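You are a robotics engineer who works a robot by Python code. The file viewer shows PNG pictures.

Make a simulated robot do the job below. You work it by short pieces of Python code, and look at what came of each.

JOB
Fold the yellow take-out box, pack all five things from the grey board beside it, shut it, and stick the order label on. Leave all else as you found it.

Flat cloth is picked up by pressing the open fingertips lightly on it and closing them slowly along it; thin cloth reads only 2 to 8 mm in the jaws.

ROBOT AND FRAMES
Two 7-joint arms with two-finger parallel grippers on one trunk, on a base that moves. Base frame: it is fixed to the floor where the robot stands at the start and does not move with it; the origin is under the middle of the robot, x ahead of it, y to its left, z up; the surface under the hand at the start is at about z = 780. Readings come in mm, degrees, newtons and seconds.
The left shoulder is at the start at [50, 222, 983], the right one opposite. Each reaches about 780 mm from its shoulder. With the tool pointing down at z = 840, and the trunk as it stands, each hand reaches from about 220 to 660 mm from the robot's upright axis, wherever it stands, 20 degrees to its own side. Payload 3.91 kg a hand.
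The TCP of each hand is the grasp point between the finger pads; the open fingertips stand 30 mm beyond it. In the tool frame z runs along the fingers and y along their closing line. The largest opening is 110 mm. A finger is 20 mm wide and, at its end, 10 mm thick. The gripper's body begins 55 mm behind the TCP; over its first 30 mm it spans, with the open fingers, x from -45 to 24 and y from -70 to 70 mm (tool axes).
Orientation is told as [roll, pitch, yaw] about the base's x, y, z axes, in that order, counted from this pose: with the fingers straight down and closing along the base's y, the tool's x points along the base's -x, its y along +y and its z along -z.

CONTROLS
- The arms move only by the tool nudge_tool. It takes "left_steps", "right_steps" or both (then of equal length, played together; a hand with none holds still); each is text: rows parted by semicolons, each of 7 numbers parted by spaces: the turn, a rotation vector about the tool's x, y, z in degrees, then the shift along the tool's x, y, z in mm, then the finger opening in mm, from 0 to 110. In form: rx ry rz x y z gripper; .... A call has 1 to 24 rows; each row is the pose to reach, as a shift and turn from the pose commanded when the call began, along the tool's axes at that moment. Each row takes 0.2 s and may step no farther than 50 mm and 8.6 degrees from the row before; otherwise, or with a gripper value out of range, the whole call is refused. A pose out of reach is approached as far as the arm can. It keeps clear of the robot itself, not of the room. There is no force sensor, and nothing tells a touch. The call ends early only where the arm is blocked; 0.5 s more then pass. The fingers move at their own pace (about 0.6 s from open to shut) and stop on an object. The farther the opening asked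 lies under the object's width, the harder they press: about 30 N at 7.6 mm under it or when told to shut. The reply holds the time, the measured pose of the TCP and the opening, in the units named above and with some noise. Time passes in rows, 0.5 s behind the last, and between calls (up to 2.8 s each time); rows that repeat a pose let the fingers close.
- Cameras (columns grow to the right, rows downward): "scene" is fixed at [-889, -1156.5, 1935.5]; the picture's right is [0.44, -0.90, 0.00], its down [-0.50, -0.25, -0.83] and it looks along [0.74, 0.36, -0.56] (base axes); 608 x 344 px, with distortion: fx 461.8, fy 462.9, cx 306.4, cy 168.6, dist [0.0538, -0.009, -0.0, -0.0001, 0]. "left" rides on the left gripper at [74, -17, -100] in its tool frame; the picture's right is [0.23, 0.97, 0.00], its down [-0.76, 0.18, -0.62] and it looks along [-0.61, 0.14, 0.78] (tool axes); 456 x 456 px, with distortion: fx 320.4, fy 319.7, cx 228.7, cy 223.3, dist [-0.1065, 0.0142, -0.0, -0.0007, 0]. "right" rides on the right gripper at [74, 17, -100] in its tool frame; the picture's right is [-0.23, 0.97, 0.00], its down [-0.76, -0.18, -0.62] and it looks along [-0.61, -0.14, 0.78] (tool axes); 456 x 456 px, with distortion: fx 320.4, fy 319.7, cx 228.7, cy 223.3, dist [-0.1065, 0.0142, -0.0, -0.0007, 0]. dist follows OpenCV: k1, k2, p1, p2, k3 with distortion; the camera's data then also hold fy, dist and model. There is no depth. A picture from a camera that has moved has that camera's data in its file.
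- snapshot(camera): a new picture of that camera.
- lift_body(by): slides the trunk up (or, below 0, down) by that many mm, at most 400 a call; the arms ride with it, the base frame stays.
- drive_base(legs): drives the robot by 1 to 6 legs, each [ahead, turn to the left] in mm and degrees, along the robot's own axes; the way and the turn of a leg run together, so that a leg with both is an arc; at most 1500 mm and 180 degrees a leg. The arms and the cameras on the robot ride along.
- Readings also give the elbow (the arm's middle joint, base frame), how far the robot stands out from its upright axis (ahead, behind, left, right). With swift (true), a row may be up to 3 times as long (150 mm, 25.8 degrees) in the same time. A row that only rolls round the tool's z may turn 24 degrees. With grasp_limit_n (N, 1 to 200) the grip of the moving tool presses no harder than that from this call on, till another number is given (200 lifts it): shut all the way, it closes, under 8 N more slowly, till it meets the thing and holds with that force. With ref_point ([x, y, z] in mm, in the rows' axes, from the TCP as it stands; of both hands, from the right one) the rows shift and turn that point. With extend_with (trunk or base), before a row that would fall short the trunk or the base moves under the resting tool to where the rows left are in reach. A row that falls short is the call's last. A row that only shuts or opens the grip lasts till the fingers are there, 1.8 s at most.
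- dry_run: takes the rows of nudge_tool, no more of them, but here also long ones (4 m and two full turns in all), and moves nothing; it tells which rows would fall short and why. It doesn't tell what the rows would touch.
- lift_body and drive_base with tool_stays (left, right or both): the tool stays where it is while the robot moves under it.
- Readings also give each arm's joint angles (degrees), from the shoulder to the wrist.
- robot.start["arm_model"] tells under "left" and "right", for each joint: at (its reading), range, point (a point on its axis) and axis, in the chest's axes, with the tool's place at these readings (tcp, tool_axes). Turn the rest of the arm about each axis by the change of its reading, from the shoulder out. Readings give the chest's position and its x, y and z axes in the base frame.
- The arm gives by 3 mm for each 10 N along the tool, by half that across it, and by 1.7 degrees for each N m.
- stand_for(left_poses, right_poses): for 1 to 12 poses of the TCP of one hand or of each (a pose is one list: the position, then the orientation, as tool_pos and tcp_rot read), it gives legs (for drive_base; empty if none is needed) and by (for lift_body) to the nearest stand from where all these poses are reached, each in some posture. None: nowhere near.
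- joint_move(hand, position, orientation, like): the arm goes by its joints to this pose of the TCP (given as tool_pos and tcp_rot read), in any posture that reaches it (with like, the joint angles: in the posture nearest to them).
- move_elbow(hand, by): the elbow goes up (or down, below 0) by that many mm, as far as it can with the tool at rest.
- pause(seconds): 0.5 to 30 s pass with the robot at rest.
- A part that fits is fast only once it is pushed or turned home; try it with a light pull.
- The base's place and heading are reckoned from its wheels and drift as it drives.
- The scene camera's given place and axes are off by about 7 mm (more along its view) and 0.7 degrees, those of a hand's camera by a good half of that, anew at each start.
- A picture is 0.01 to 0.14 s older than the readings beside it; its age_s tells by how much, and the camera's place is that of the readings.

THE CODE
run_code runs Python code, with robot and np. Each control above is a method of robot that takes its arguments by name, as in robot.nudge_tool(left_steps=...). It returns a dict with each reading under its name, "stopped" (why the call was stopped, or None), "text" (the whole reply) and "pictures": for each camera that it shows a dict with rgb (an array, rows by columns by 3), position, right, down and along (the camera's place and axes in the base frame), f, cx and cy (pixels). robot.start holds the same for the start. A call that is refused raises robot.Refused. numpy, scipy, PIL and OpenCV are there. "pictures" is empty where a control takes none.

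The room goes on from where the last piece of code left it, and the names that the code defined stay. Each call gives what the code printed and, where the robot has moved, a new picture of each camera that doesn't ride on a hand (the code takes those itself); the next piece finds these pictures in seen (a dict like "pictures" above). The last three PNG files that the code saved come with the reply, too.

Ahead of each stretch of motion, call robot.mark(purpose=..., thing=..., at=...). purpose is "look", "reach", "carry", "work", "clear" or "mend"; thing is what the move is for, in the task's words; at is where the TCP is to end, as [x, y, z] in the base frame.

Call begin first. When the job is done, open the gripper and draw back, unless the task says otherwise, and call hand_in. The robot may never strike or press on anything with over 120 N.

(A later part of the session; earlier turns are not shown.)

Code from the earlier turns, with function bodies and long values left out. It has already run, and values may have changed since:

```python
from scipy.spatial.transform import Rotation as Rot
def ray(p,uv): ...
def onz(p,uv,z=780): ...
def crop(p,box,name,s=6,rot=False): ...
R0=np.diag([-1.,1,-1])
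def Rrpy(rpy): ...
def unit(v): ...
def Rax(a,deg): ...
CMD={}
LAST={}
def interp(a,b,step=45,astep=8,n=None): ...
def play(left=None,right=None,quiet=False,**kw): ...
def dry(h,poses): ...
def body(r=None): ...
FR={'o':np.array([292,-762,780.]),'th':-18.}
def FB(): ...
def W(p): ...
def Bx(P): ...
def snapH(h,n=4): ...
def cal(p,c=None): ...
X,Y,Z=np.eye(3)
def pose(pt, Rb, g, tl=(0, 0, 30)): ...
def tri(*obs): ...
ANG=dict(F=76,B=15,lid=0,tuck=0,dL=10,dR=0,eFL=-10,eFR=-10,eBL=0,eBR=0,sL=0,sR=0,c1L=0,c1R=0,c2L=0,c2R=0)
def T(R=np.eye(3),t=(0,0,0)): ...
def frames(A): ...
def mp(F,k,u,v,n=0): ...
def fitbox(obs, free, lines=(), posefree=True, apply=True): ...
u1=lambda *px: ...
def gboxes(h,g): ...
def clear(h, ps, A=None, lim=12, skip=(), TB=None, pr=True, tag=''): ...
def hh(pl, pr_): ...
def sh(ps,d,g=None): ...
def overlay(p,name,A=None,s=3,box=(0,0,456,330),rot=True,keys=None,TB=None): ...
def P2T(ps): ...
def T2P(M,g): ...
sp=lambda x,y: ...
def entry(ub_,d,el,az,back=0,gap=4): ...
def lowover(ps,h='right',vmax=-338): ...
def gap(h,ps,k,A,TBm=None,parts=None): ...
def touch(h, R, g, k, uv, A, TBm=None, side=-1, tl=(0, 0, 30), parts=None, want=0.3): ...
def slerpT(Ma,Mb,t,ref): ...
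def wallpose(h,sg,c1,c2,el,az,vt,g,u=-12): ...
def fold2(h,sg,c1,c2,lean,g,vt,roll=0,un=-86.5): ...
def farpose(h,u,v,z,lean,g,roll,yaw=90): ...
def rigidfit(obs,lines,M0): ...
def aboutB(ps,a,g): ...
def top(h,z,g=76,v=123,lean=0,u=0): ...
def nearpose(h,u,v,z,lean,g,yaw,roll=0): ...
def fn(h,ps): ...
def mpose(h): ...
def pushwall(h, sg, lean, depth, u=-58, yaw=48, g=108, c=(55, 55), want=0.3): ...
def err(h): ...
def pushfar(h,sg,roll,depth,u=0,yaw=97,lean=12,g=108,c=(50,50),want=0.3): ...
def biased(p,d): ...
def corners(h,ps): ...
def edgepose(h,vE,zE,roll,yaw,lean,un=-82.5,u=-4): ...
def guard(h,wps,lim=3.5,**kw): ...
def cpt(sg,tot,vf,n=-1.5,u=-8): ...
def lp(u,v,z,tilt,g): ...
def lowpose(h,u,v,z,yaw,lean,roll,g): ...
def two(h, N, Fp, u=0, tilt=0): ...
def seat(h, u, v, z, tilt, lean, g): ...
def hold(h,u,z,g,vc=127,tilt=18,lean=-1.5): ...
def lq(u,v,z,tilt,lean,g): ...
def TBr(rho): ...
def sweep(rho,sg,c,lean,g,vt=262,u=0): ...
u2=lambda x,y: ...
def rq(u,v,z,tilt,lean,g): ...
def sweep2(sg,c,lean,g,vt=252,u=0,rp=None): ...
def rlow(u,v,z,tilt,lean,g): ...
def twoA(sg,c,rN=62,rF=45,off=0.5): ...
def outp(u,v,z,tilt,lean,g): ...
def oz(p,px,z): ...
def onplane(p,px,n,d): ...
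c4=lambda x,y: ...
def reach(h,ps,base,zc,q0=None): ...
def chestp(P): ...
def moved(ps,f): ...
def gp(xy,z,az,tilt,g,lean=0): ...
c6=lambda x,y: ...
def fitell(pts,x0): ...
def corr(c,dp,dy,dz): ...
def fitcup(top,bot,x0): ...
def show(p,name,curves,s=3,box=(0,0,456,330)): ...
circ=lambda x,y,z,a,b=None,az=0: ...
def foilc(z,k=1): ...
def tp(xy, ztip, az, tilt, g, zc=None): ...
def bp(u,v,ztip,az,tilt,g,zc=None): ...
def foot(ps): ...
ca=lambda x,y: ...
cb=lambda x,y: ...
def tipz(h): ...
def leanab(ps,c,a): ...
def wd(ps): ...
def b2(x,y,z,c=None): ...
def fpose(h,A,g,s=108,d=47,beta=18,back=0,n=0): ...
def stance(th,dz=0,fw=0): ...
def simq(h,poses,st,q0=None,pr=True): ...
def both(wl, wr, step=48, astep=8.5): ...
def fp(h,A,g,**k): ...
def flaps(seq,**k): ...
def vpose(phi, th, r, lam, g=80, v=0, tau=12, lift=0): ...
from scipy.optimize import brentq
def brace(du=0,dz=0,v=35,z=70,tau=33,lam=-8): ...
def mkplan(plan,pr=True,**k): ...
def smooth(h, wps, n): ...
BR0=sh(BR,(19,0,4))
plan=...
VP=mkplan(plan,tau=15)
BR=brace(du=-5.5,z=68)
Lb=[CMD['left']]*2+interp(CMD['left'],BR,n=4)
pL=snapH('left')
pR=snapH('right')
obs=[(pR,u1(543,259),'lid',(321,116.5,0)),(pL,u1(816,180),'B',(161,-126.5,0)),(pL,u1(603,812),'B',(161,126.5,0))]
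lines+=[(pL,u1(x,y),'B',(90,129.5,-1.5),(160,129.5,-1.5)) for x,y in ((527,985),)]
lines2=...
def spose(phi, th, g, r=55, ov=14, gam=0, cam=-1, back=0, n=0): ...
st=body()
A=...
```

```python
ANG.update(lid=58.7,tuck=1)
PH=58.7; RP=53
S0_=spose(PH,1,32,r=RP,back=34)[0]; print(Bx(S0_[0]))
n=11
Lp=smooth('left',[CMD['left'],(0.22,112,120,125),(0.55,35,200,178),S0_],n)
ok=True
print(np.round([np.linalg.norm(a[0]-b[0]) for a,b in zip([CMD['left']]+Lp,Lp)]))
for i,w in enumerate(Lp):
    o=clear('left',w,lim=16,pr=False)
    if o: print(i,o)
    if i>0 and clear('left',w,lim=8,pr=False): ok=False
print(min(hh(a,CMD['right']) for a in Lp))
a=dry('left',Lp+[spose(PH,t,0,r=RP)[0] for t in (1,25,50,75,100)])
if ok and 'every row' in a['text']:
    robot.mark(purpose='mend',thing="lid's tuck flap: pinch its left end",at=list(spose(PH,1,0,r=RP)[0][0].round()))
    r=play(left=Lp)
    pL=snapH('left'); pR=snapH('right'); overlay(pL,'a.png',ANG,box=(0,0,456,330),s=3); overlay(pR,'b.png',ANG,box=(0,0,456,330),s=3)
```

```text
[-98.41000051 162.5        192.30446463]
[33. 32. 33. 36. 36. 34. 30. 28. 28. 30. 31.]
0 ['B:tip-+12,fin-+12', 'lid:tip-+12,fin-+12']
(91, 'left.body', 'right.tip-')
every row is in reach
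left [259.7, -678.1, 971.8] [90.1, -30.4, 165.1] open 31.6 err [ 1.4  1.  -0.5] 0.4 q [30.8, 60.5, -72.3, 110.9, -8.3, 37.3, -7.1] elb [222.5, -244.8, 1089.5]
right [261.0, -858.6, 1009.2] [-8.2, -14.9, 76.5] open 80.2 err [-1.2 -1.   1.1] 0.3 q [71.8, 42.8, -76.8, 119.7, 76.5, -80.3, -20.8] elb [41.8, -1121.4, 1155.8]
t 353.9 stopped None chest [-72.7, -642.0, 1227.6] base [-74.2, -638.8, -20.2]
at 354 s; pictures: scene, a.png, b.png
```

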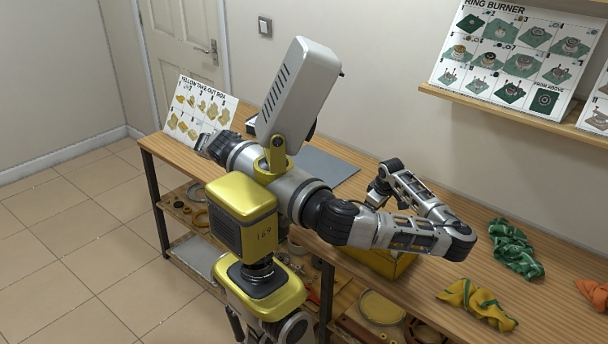

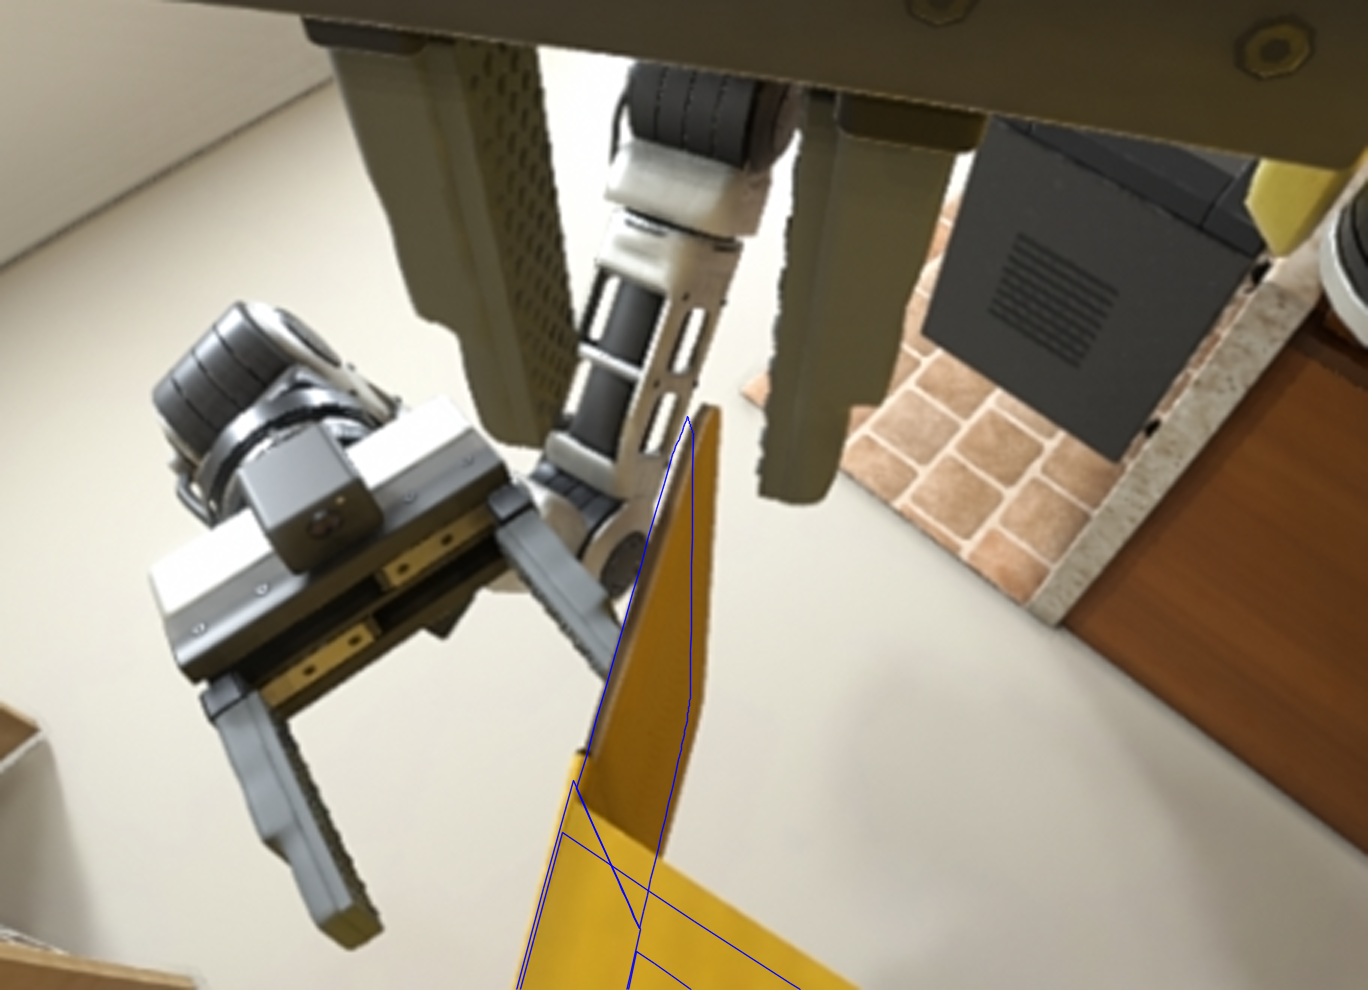

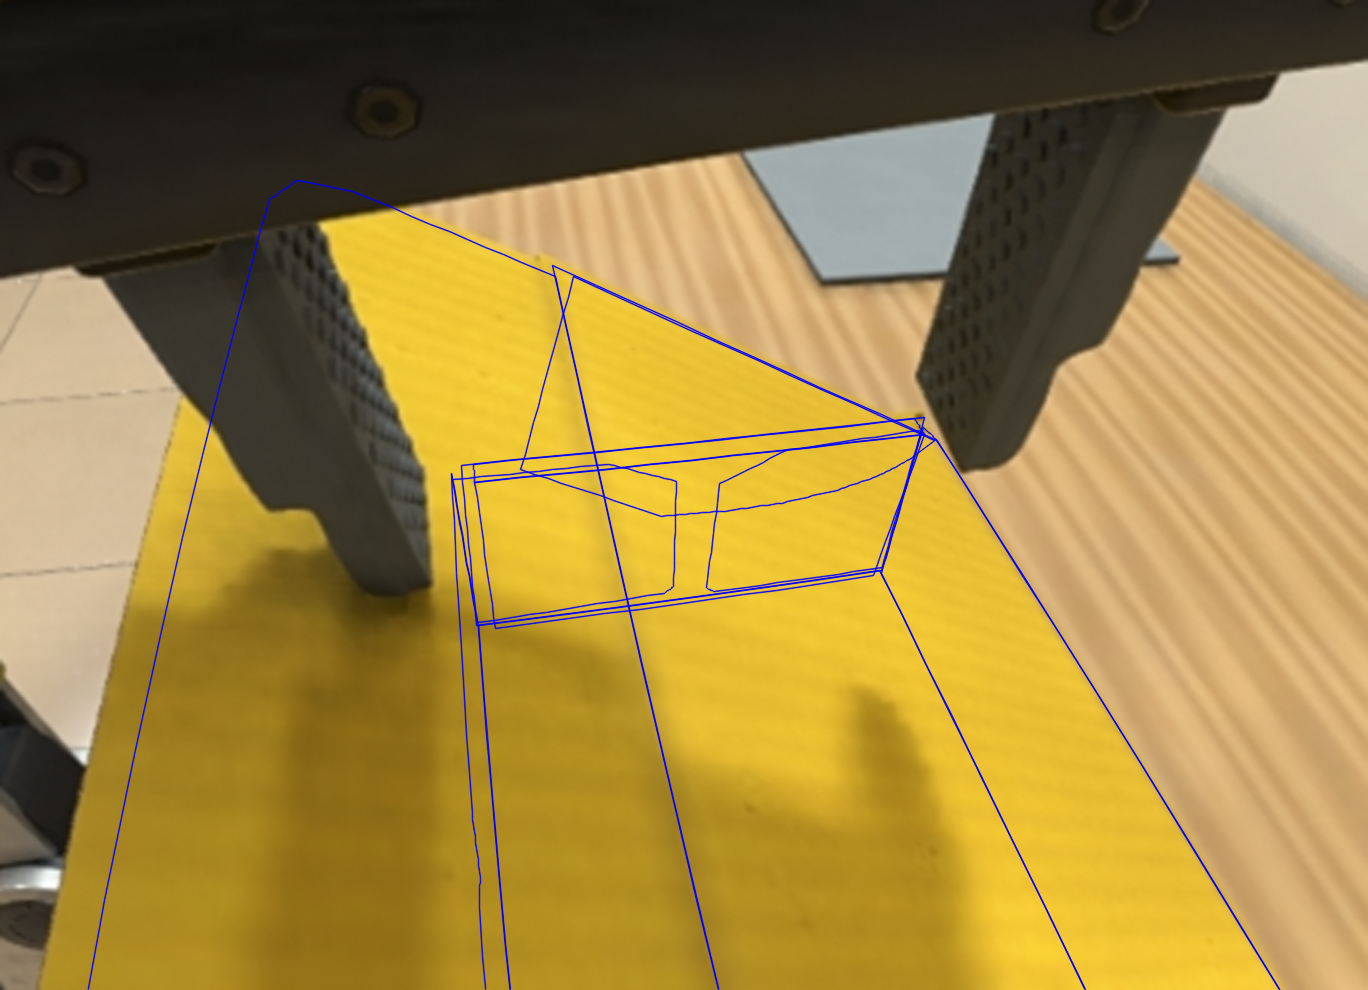

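```python
print('lid corner',tri((pL,u1(579,753)),(pR,u1(538,258))))
def onv(p,uv,v):
    c=cal(p); o=Bx(c['position']); d=FB().T@ray(c,uv)[0]; return o+d*(v-o[1])/d[1]
def plane2(p,a,b):
    c=cal(p); o=Bx(c['position']); d1,d2=[FB().T@ray(c,x)[0] for x in (a,b)]; return o,d1,d2
def edge_uz(items):
    # an edge along v: each ray gives a line in the u-z plane
    A_=[];b_=[]
    for p,uv in items:
        c=cal(p); o=Bx(c['position']); d=FB().T@ray(c,uv)[0]; nn=unit(np.array([d[2],-d[0]])); A_.append(nn); b_.append(nn@o[[0,2]])
    x=np.linalg.lstsq(np.array(A_),np.array(b_),rcond=None)[0]; return x.round(1),(np.array(A_)@x-b_).round(1)
print('tip edge',edge_uz([(pR,u1(181,405)),(pR,u1(40,985)),(pL,u1(718,480)),(pL,u1(704,690))]))
for nm,x,y,v in (('lid corner',579,753,117),('tuck root',586,752,111),('tuck tip',708,408,96),('flap top a',592,816,118),('flap top b',858,988,120),('flap hinge end',575,800,118),('tuck mid',640,572,110.5),('lid edge',516,985,118)):
    P=onv(pL,u1(x,y),v); d=P[[0,2]]-[81.5,84]; a=np.radians(58.7); print(nm,P.round(1),'s,d',round(d@[-np.sin(a),np.cos(a)],1),round(d@[-np.cos(a),-np.sin(a)],1))
crop(pL,(150,0,300,220),'a.png',5,True)
```

```text
lid corner [-56.  117.8 167.3   0.4]
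tip edge (array([-123.2,  201.4]), array([-0.3,  0.3,  0.4, -0.4]))
lid corner [-55.7 117.  167.5] s,d 160.6 -0.0
tuck root [-57.1 111.  168.3] s,d 162.2 0.0
tuck tip [-121.1   96.   202.7] s,d 234.8 3.8
flap top a [-51.1 118.  159.9] s,d 152.7 4.1
flap top b [-59.4 120.  121.1] s,d 139.7 41.5
flap hinge end [-50.9 118.  163. ] s,d 154.2 1.3
tuck mid [-82.9 110.5 182.9] s,d 191.8 0.9
lid edge [-30.4 118.  151.9] s,d 130.9 0.1
at 354 s; pictures: a.png
```

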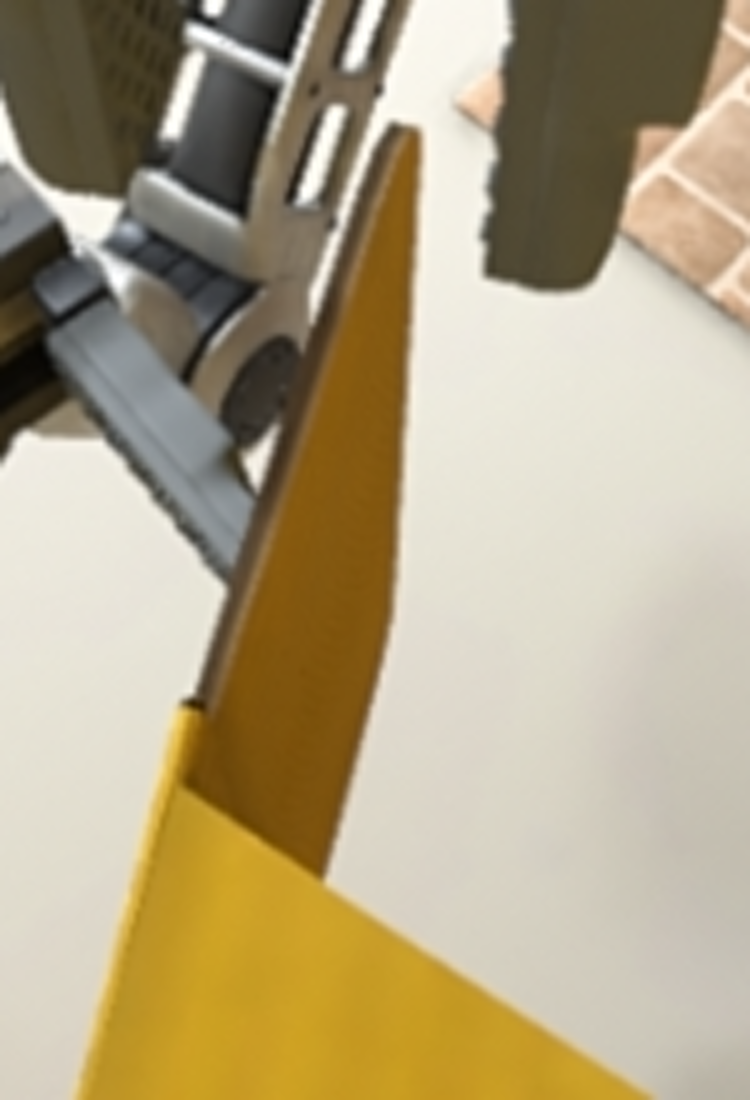

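```python
_frames0=frames
def frames(A):
    F=_frames0(A); Li=np.linalg.inv(F['lid'])
    for k,d in (('tuck',2.5),('dL',3.5),('dR',3.5)): F[k]=F['lid']@T(t=(d,0,0))@Li@F[k]
    return F
ANG.update(lid=58.7,tuck=2.5); RP=55
seqT=[(58.7,2.5),(58,10),(57.3,18.5),(56.6,27),(56,35.5),(55.4,44),(54.8,52.5),(54.3,61),(53.8,69.5),(53.4,78),(53.1,86.5),(53,95)]
Lt=[spose(p_,t_,0,r=RP)[0] for p_,t_ in seqT[1:]]
Rt=[]
for i,(p_,t_) in enumerate(seqT[1:]):
    k=(i+1)/(len(seqT)-1); r_=42+(58-42)*min(1,k*1.5); lf=7 if k<1 else 3
    lam=8+k*4
    if vpose(p_,t_,r_,lam,tau=15,lift=lf)[2]<5: lam=brentq(lambda l:vpose(p_,t_,r_,l,tau=15,lift=lf)[2]-5,-20,50)
    ps,A,ga=vpose(p_,t_,r_,lam,tau=15,lift=lf); Rt.append(ps)
    print(p_,t_,round(lam,1),round(ga,1),Bx(ps[0]).round(),clear('right',ps,A,lim=6,pr=False),clear('left',sh(Lt[i],(0,0,0),2.2),A,lim=6,skip=('tuck',),pr=False),hh(Lt[i],ps)[0])
a=dry('right',Rt)
r=play(left=[spose(58.7,2.5,22,r=RP,back=12)[0],spose(58.7,2.5,14,r=RP)[0]],quiet=True)
r=play(left=[spose(58.7,2.5,0,r=RP)[0]],quiet=True); print(err('left').round(1),LAST['left_opening'])
if LAST['left_opening']>0.8:
    robot.mark(purpose='work',thing="fold the lid's tuck flap",at=list(Lt[-1][0].round()))
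    r=play(left=Lt[:4],right=Rt[:4],quiet=True); print(err('left').round(1),LAST['left_opening'],err('right').round(1))
A=dict(ANG,lid=seqT[4][0],tuck=seqT[4][1]); pL=snapH('left'); pR=snapH('right'); overlay(pL,'a.png',A,box=(0,0,456,330),s=3); overlay(pR,'b.png',A,box=(0,0,456,330),s=3)
```

```text
58 10 8.4 54.2 [-55.  -8. 234.] [] [] 89
57.3 18.5 8.7 47.3 [-60.  -8. 231.] [] [] 89
56.6 27 9.1 39.8 [-64.  -8. 226.] [] [] 89
56 35.5 9.5 31.8 [-67.  -8. 221.] [] [] 89
55.4 44 9.8 23.9 [-70.  -8. 214.] [] [] 90
54.8 52.5 10.2 16.7 [-71.  -8. 207.] [] [] 90
54.3 61 10.5 9.8 [-71.  -8. 200.] [] [] 90
53.8 69.5 11.0 5.0 [-68.  -8. 193.] [] [] 89
53.4 78 14.8 5.0 [-66.  -8. 189.] [] [] 89
53.1 86.5 17.6 5.0 [-63.  -8. 184.] [] [] 89
53 95 18.8 5.0 [-54.  -8. 176.] ['tuck:tip++5'] ['dL:tip-+4,fin-+0'] 89
every row is in reach
[0.2 1.3 0. ] 2.0
[-1.2  1.  -1.2] 1.9 [ 0.4 -1.6  0.7]
at 357 s; pictures: scene, a.png, b.png
```

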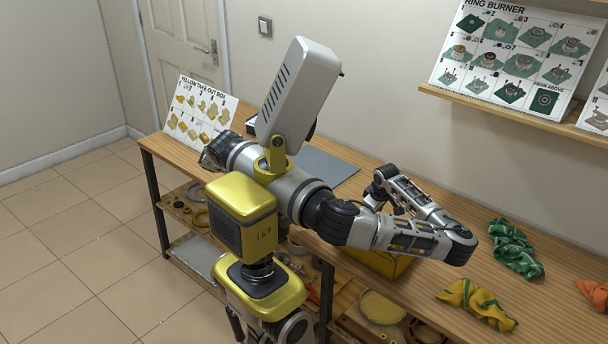

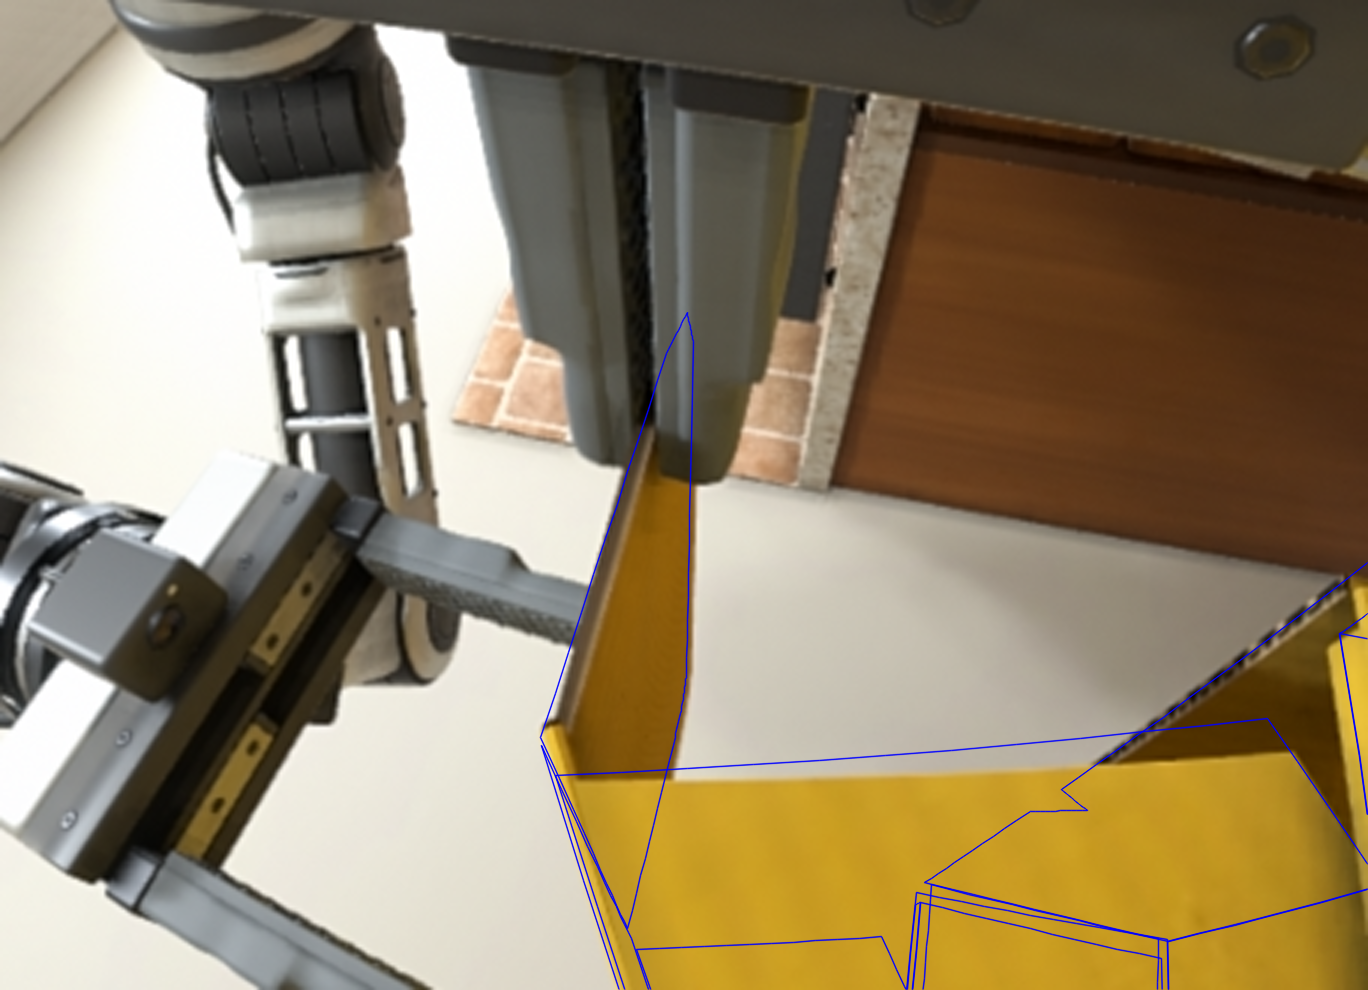

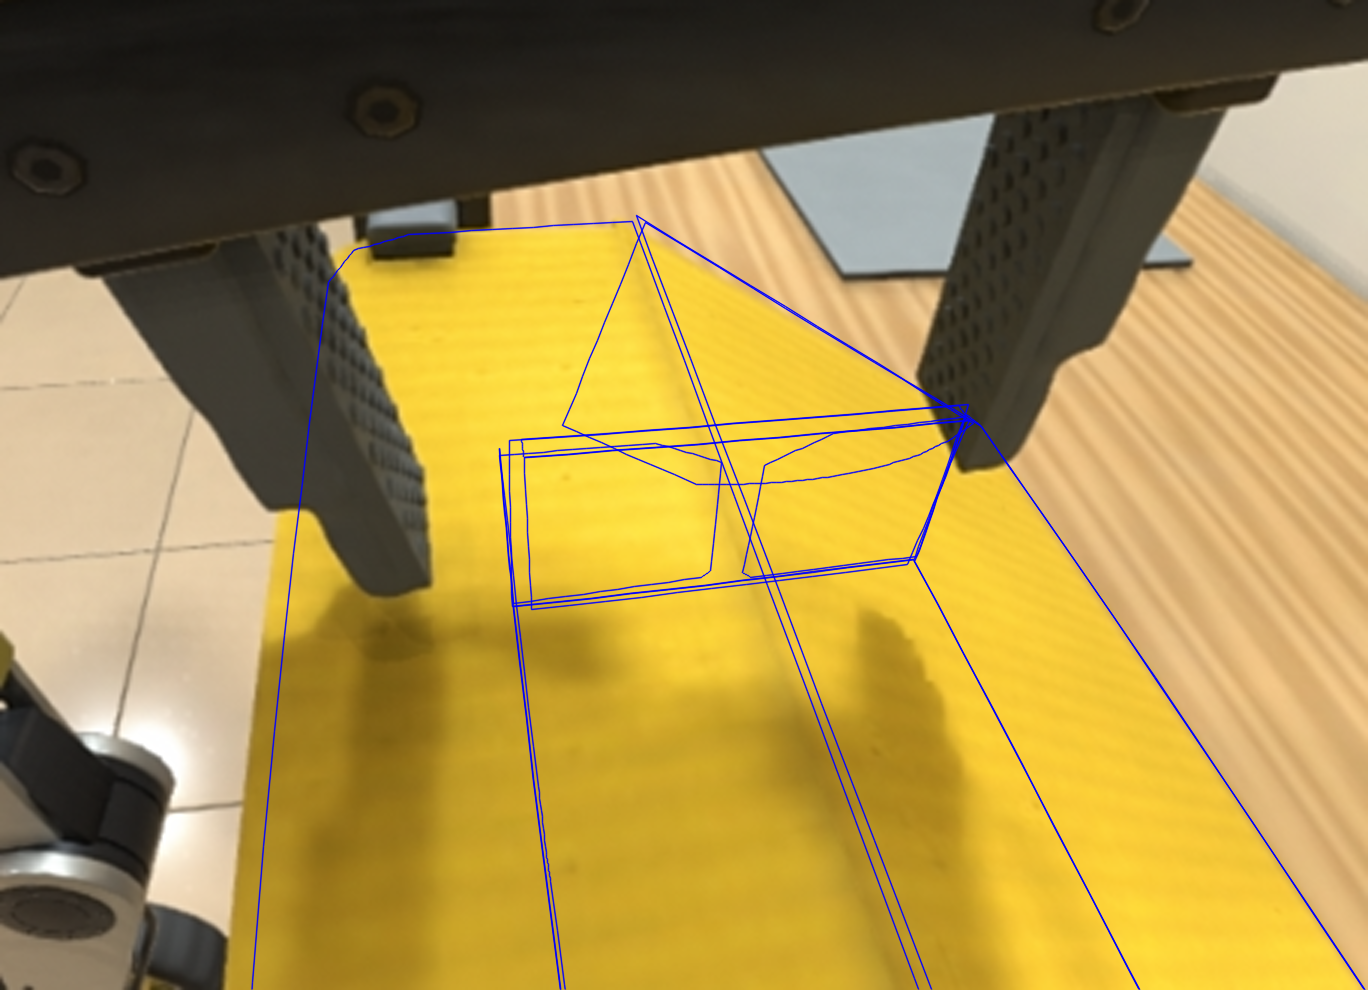

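```python
r=play(left=Lt[4:],right=Rt[4:],quiet=True); print(err('left').round(1),LAST['left_opening'],err('right').round(1),np.degrees(Rot.from_matrix(CMD['left'][1].T@Rrpy(LAST['left_tcp_rot'])).as_rotvec()).round(1))
ANG.update(lid=53,tuck=95); pL=snapH('left'); pR=snapH('right'); overlay(pL,'a.png',ANG,box=(0,0,456,330),s=3); overlay(pR,'b.png',ANG,box=(0,0,456,330),s=3)
```

```text
[-0.9  0.8 -1.3] 1.8 [ 0.8 -0.9 -1.3] [ 0.  -0.3 -0.4]
at 358 s; pictures: scene, a.png, b.png
```

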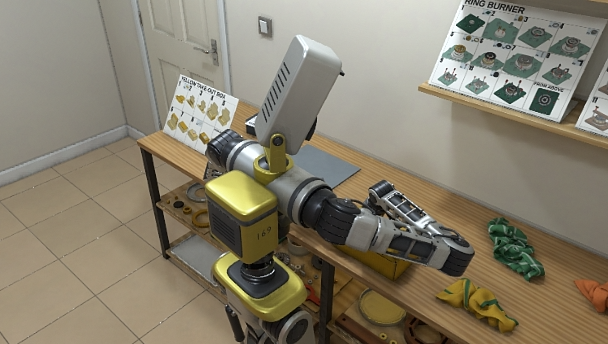

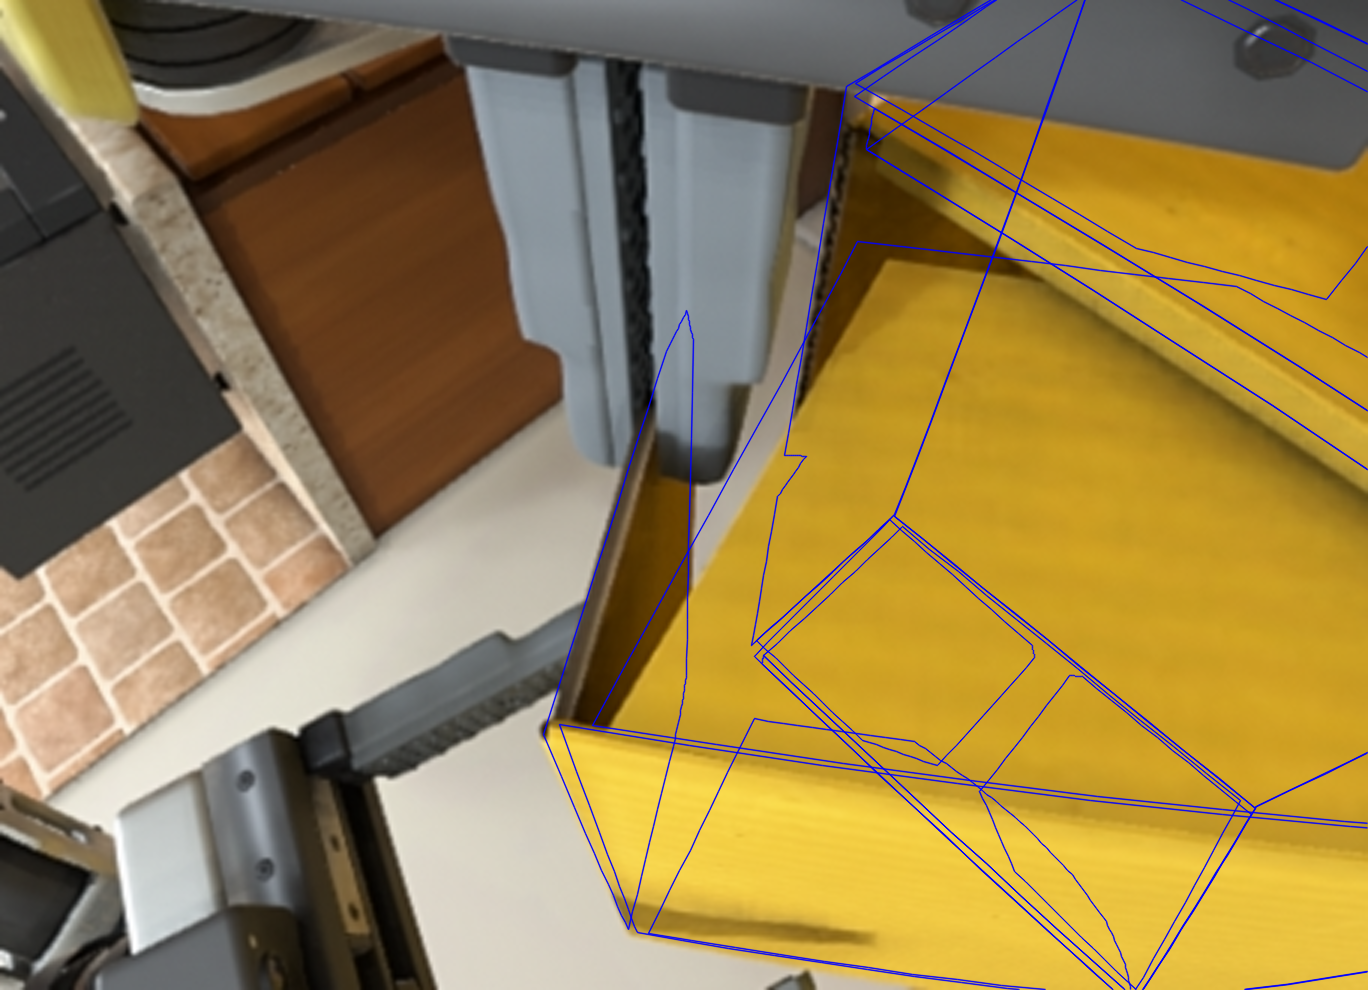

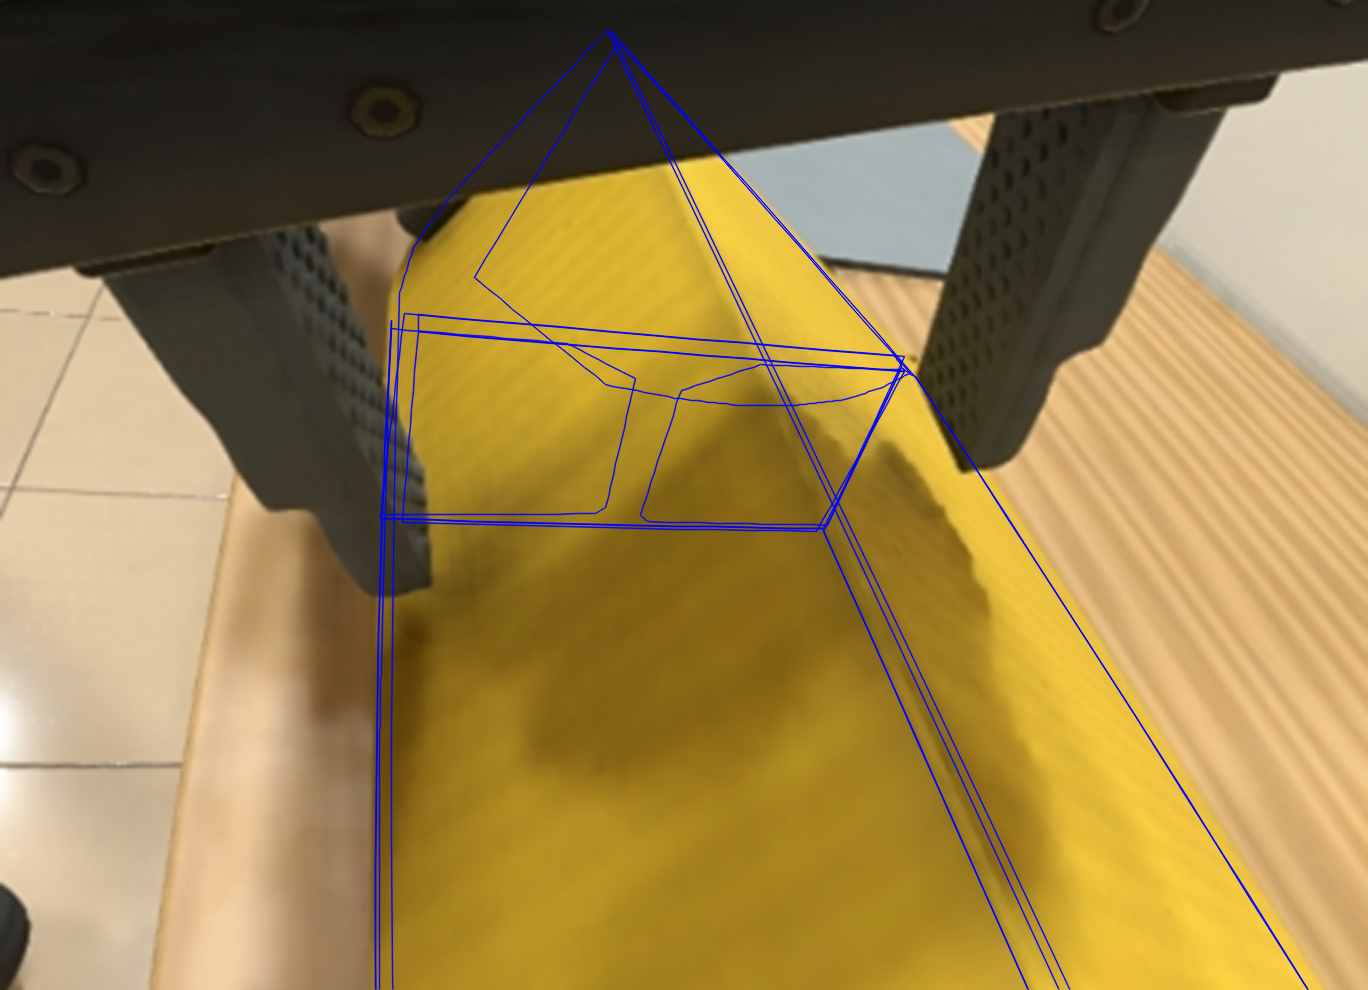

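```python
cL=cal(pL); print('cam',Bx(cL['position']).round())
for x,y in ((848,140),(826,270),(803,400)): print('F top',Bx(onz(cL,u1(x,y),780+82.5)[0]).round(1))
for x,y in ((875,158),(1100,298),(1360,468)): print('wall inner top',Bx(onz(cL,u1(x,y),780+86)[0]).round(1))
for x,y in ((890,110),(1100,238),(1360,405)): print('wall outer top',Bx(onz(cL,u1(x,y),780+86)[0]).round(1))
Mt=frames(ANG)['tuck']; Mi=np.linalg.inv(Mt)
for x,y,v in ((885,262,120.5),(800,408,120),(750,487,119.5),(695,580,119),(612,722,118),(549,724,117)):
    P=onv(pL,u1(x,y),v); q=Mi@np.r_[P,1]; print('flap edge',P.round(1),'r,n',round(q[0]-321,1),round(q[2],1))
# the inner finger's outer side, in the tool frame
def ontool(p,uv,ax,val):
    c=cal(p); o=p['tR'].T@(c['position']-p['tp']); d=p['tR'].T@ray(c,uv)[0]; return (o+d*(val-o[ax])/d[ax]).round(1)
for x,y in ((724,478),(738,440),(748,388),(762,381),(770,330),(660,470)): print('finger',ontool(pL,u1(x,y),0,10))
print('tip edge',edge_uz([(pR,u1(385,330)),(pR,u1(376,900)),(pL,u1(694,500)),(pL,u1(692,580))]),mp(frames(ANG),'tuck',396,0,0).round(1))
crop(pL,(120,0,300,260),'a.png',5,True)
```

```text
cam [-14. 224. 190.]
F top [-83.  117.1  82.5]
F top [-82.8  84.2  82.5]
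F top [-82.6  39.   82.5]
wall inner top [-75.1 120.3  86. ]
wall inner top [-33.8 120.5  86. ]
wall inner top [  6.  120.3  86. ]
wall outer top [-74.2 130.6  86. ]
wall outer top [-37.5 130.1  86. ]
wall outer top [  0.7 129.4  86. ]
flap edge [-59.8 120.5 103.1] r,n 72.6 29.0
flap edge [-51.8 120.  130.8] r,n 44.9 21.0
flap edge [-48.6 119.5 143.6] r,n 32.3 17.0
flap edge [-44.8 119.  156.9] r,n 19.1 13.1
flap edge [-39.7 118.  174.4] r,n 1.4 8.2
flap edge [-44.5 117.  179.4] r,n -0.2 1.5
finger [ 10.  -11.5  35. ]
finger [ 10.  -13.1  23.3]
finger [ 10.  -13.8   9.8]
finger [ 10.  -15.5   7.7]
finger [ 10.  -15.8  -3.2]
finger [10.  -1.4 36.7]
tip edge (array([-87.8, 112.6]), array([-0.5,  0.5, -0. ,  0. ])) [-85.6   0.  116.4]
at 358 s; pictures: a.png
```

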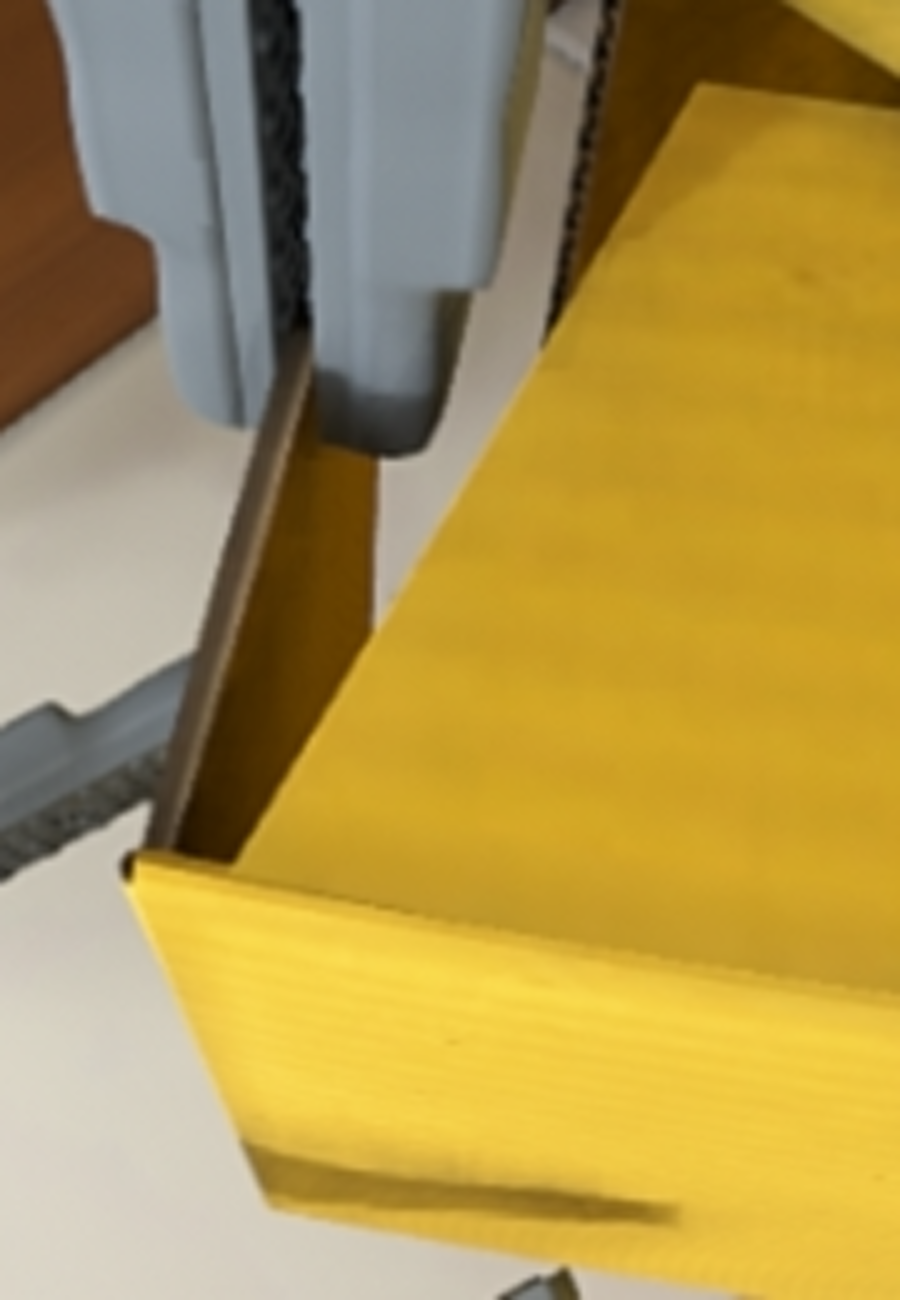

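```python
ANG['F']=89
def brace2(du=0,dz=0,v=30,z=68,tau=36,lam=-8):
    R=Rax(Y,-lam)@Rax(Z,-90)@Rax(Y,-tau)@R0@Rax(Z,180); return pose((95+du,v,z+dz),R,0)
BR=brace2(); BR0=brace2(du=24,dz=4); clear('left',BR,lim=9)
o1=spose(53,95,9,r=RP,n=-2.5)[0]; o2=spose(53,95,9,r=RP,n=-2.5,back=34)[0]; print(Bx(o2[0]))
n=9; Lp=smooth('left',[o2,(0.25,-10,182,138),(0.55,88,165,132),(0.8,122,105,115),BR0],n)
print(np.round([np.linalg.norm(a[0]-b[0]) for a,b in zip([o2]+Lp,Lp)]),np.degrees(Rot.from_matrix(o2[1].T@BR0[1]).magnitude())/n)
ok=True
for i,w in enumerate(Lp):
    o=clear('left',w,lim=20,pr=False)
    if o: print(i,o)
    if clear('left',w,lim=12,pr=False): ok=False
Vh=vpose(53,95,58,17.6,tau=15,lift=1.0); print(Vh[2],min(hh(a,Vh[0]) for a in Lp+[BR])); Vh=Vh[0]
a=dry('left',[o2]+Lp+[BR])
if ok and 'every row' in a['text']:
    robot.mark(purpose='reach',thing="back wall, to steady the box while the tuck flap goes in",at=list(BR[0].round()))
    r=play(left=[o1,o1,o2],right=[Vh],quiet=True); print(err('left').round(1),err('right').round(1))
    pL1=snapH('left'); overlay(pL1,'c.png',ANG,box=(0,0,456,330),s=3)
    r=play(left=Lp,quiet=True); print(err('left').round(1),err('right').round(1))
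    pL=snapH('left'); pR=snapH('right'); overlay(pL,'a.png',ANG,box=(0,0,456,330),s=3); overlay(pR,'b.png',ANG,box=(0,0,456,330),s=3)
```

```text
B:tip++2,fin+-1 lid:tip++4,fin+-1,body+3 dL:body+3
[-77.14804363 162.5        134.67164906]
[30. 32. 37. 39. 36. 32. 32. 33. 34.] 6.52497471813609
4.209074756769919 (69, 'right.tip-', 'left.body')
every row is in reach
[-0.2  0.8 -0.6] [-0.  -0.7 -1. ]
[0.2 2.2 0.3] [ 0.2 -0.7 -1. ]
at 362 s; pictures: scene, c.png, a.png, b.png
```

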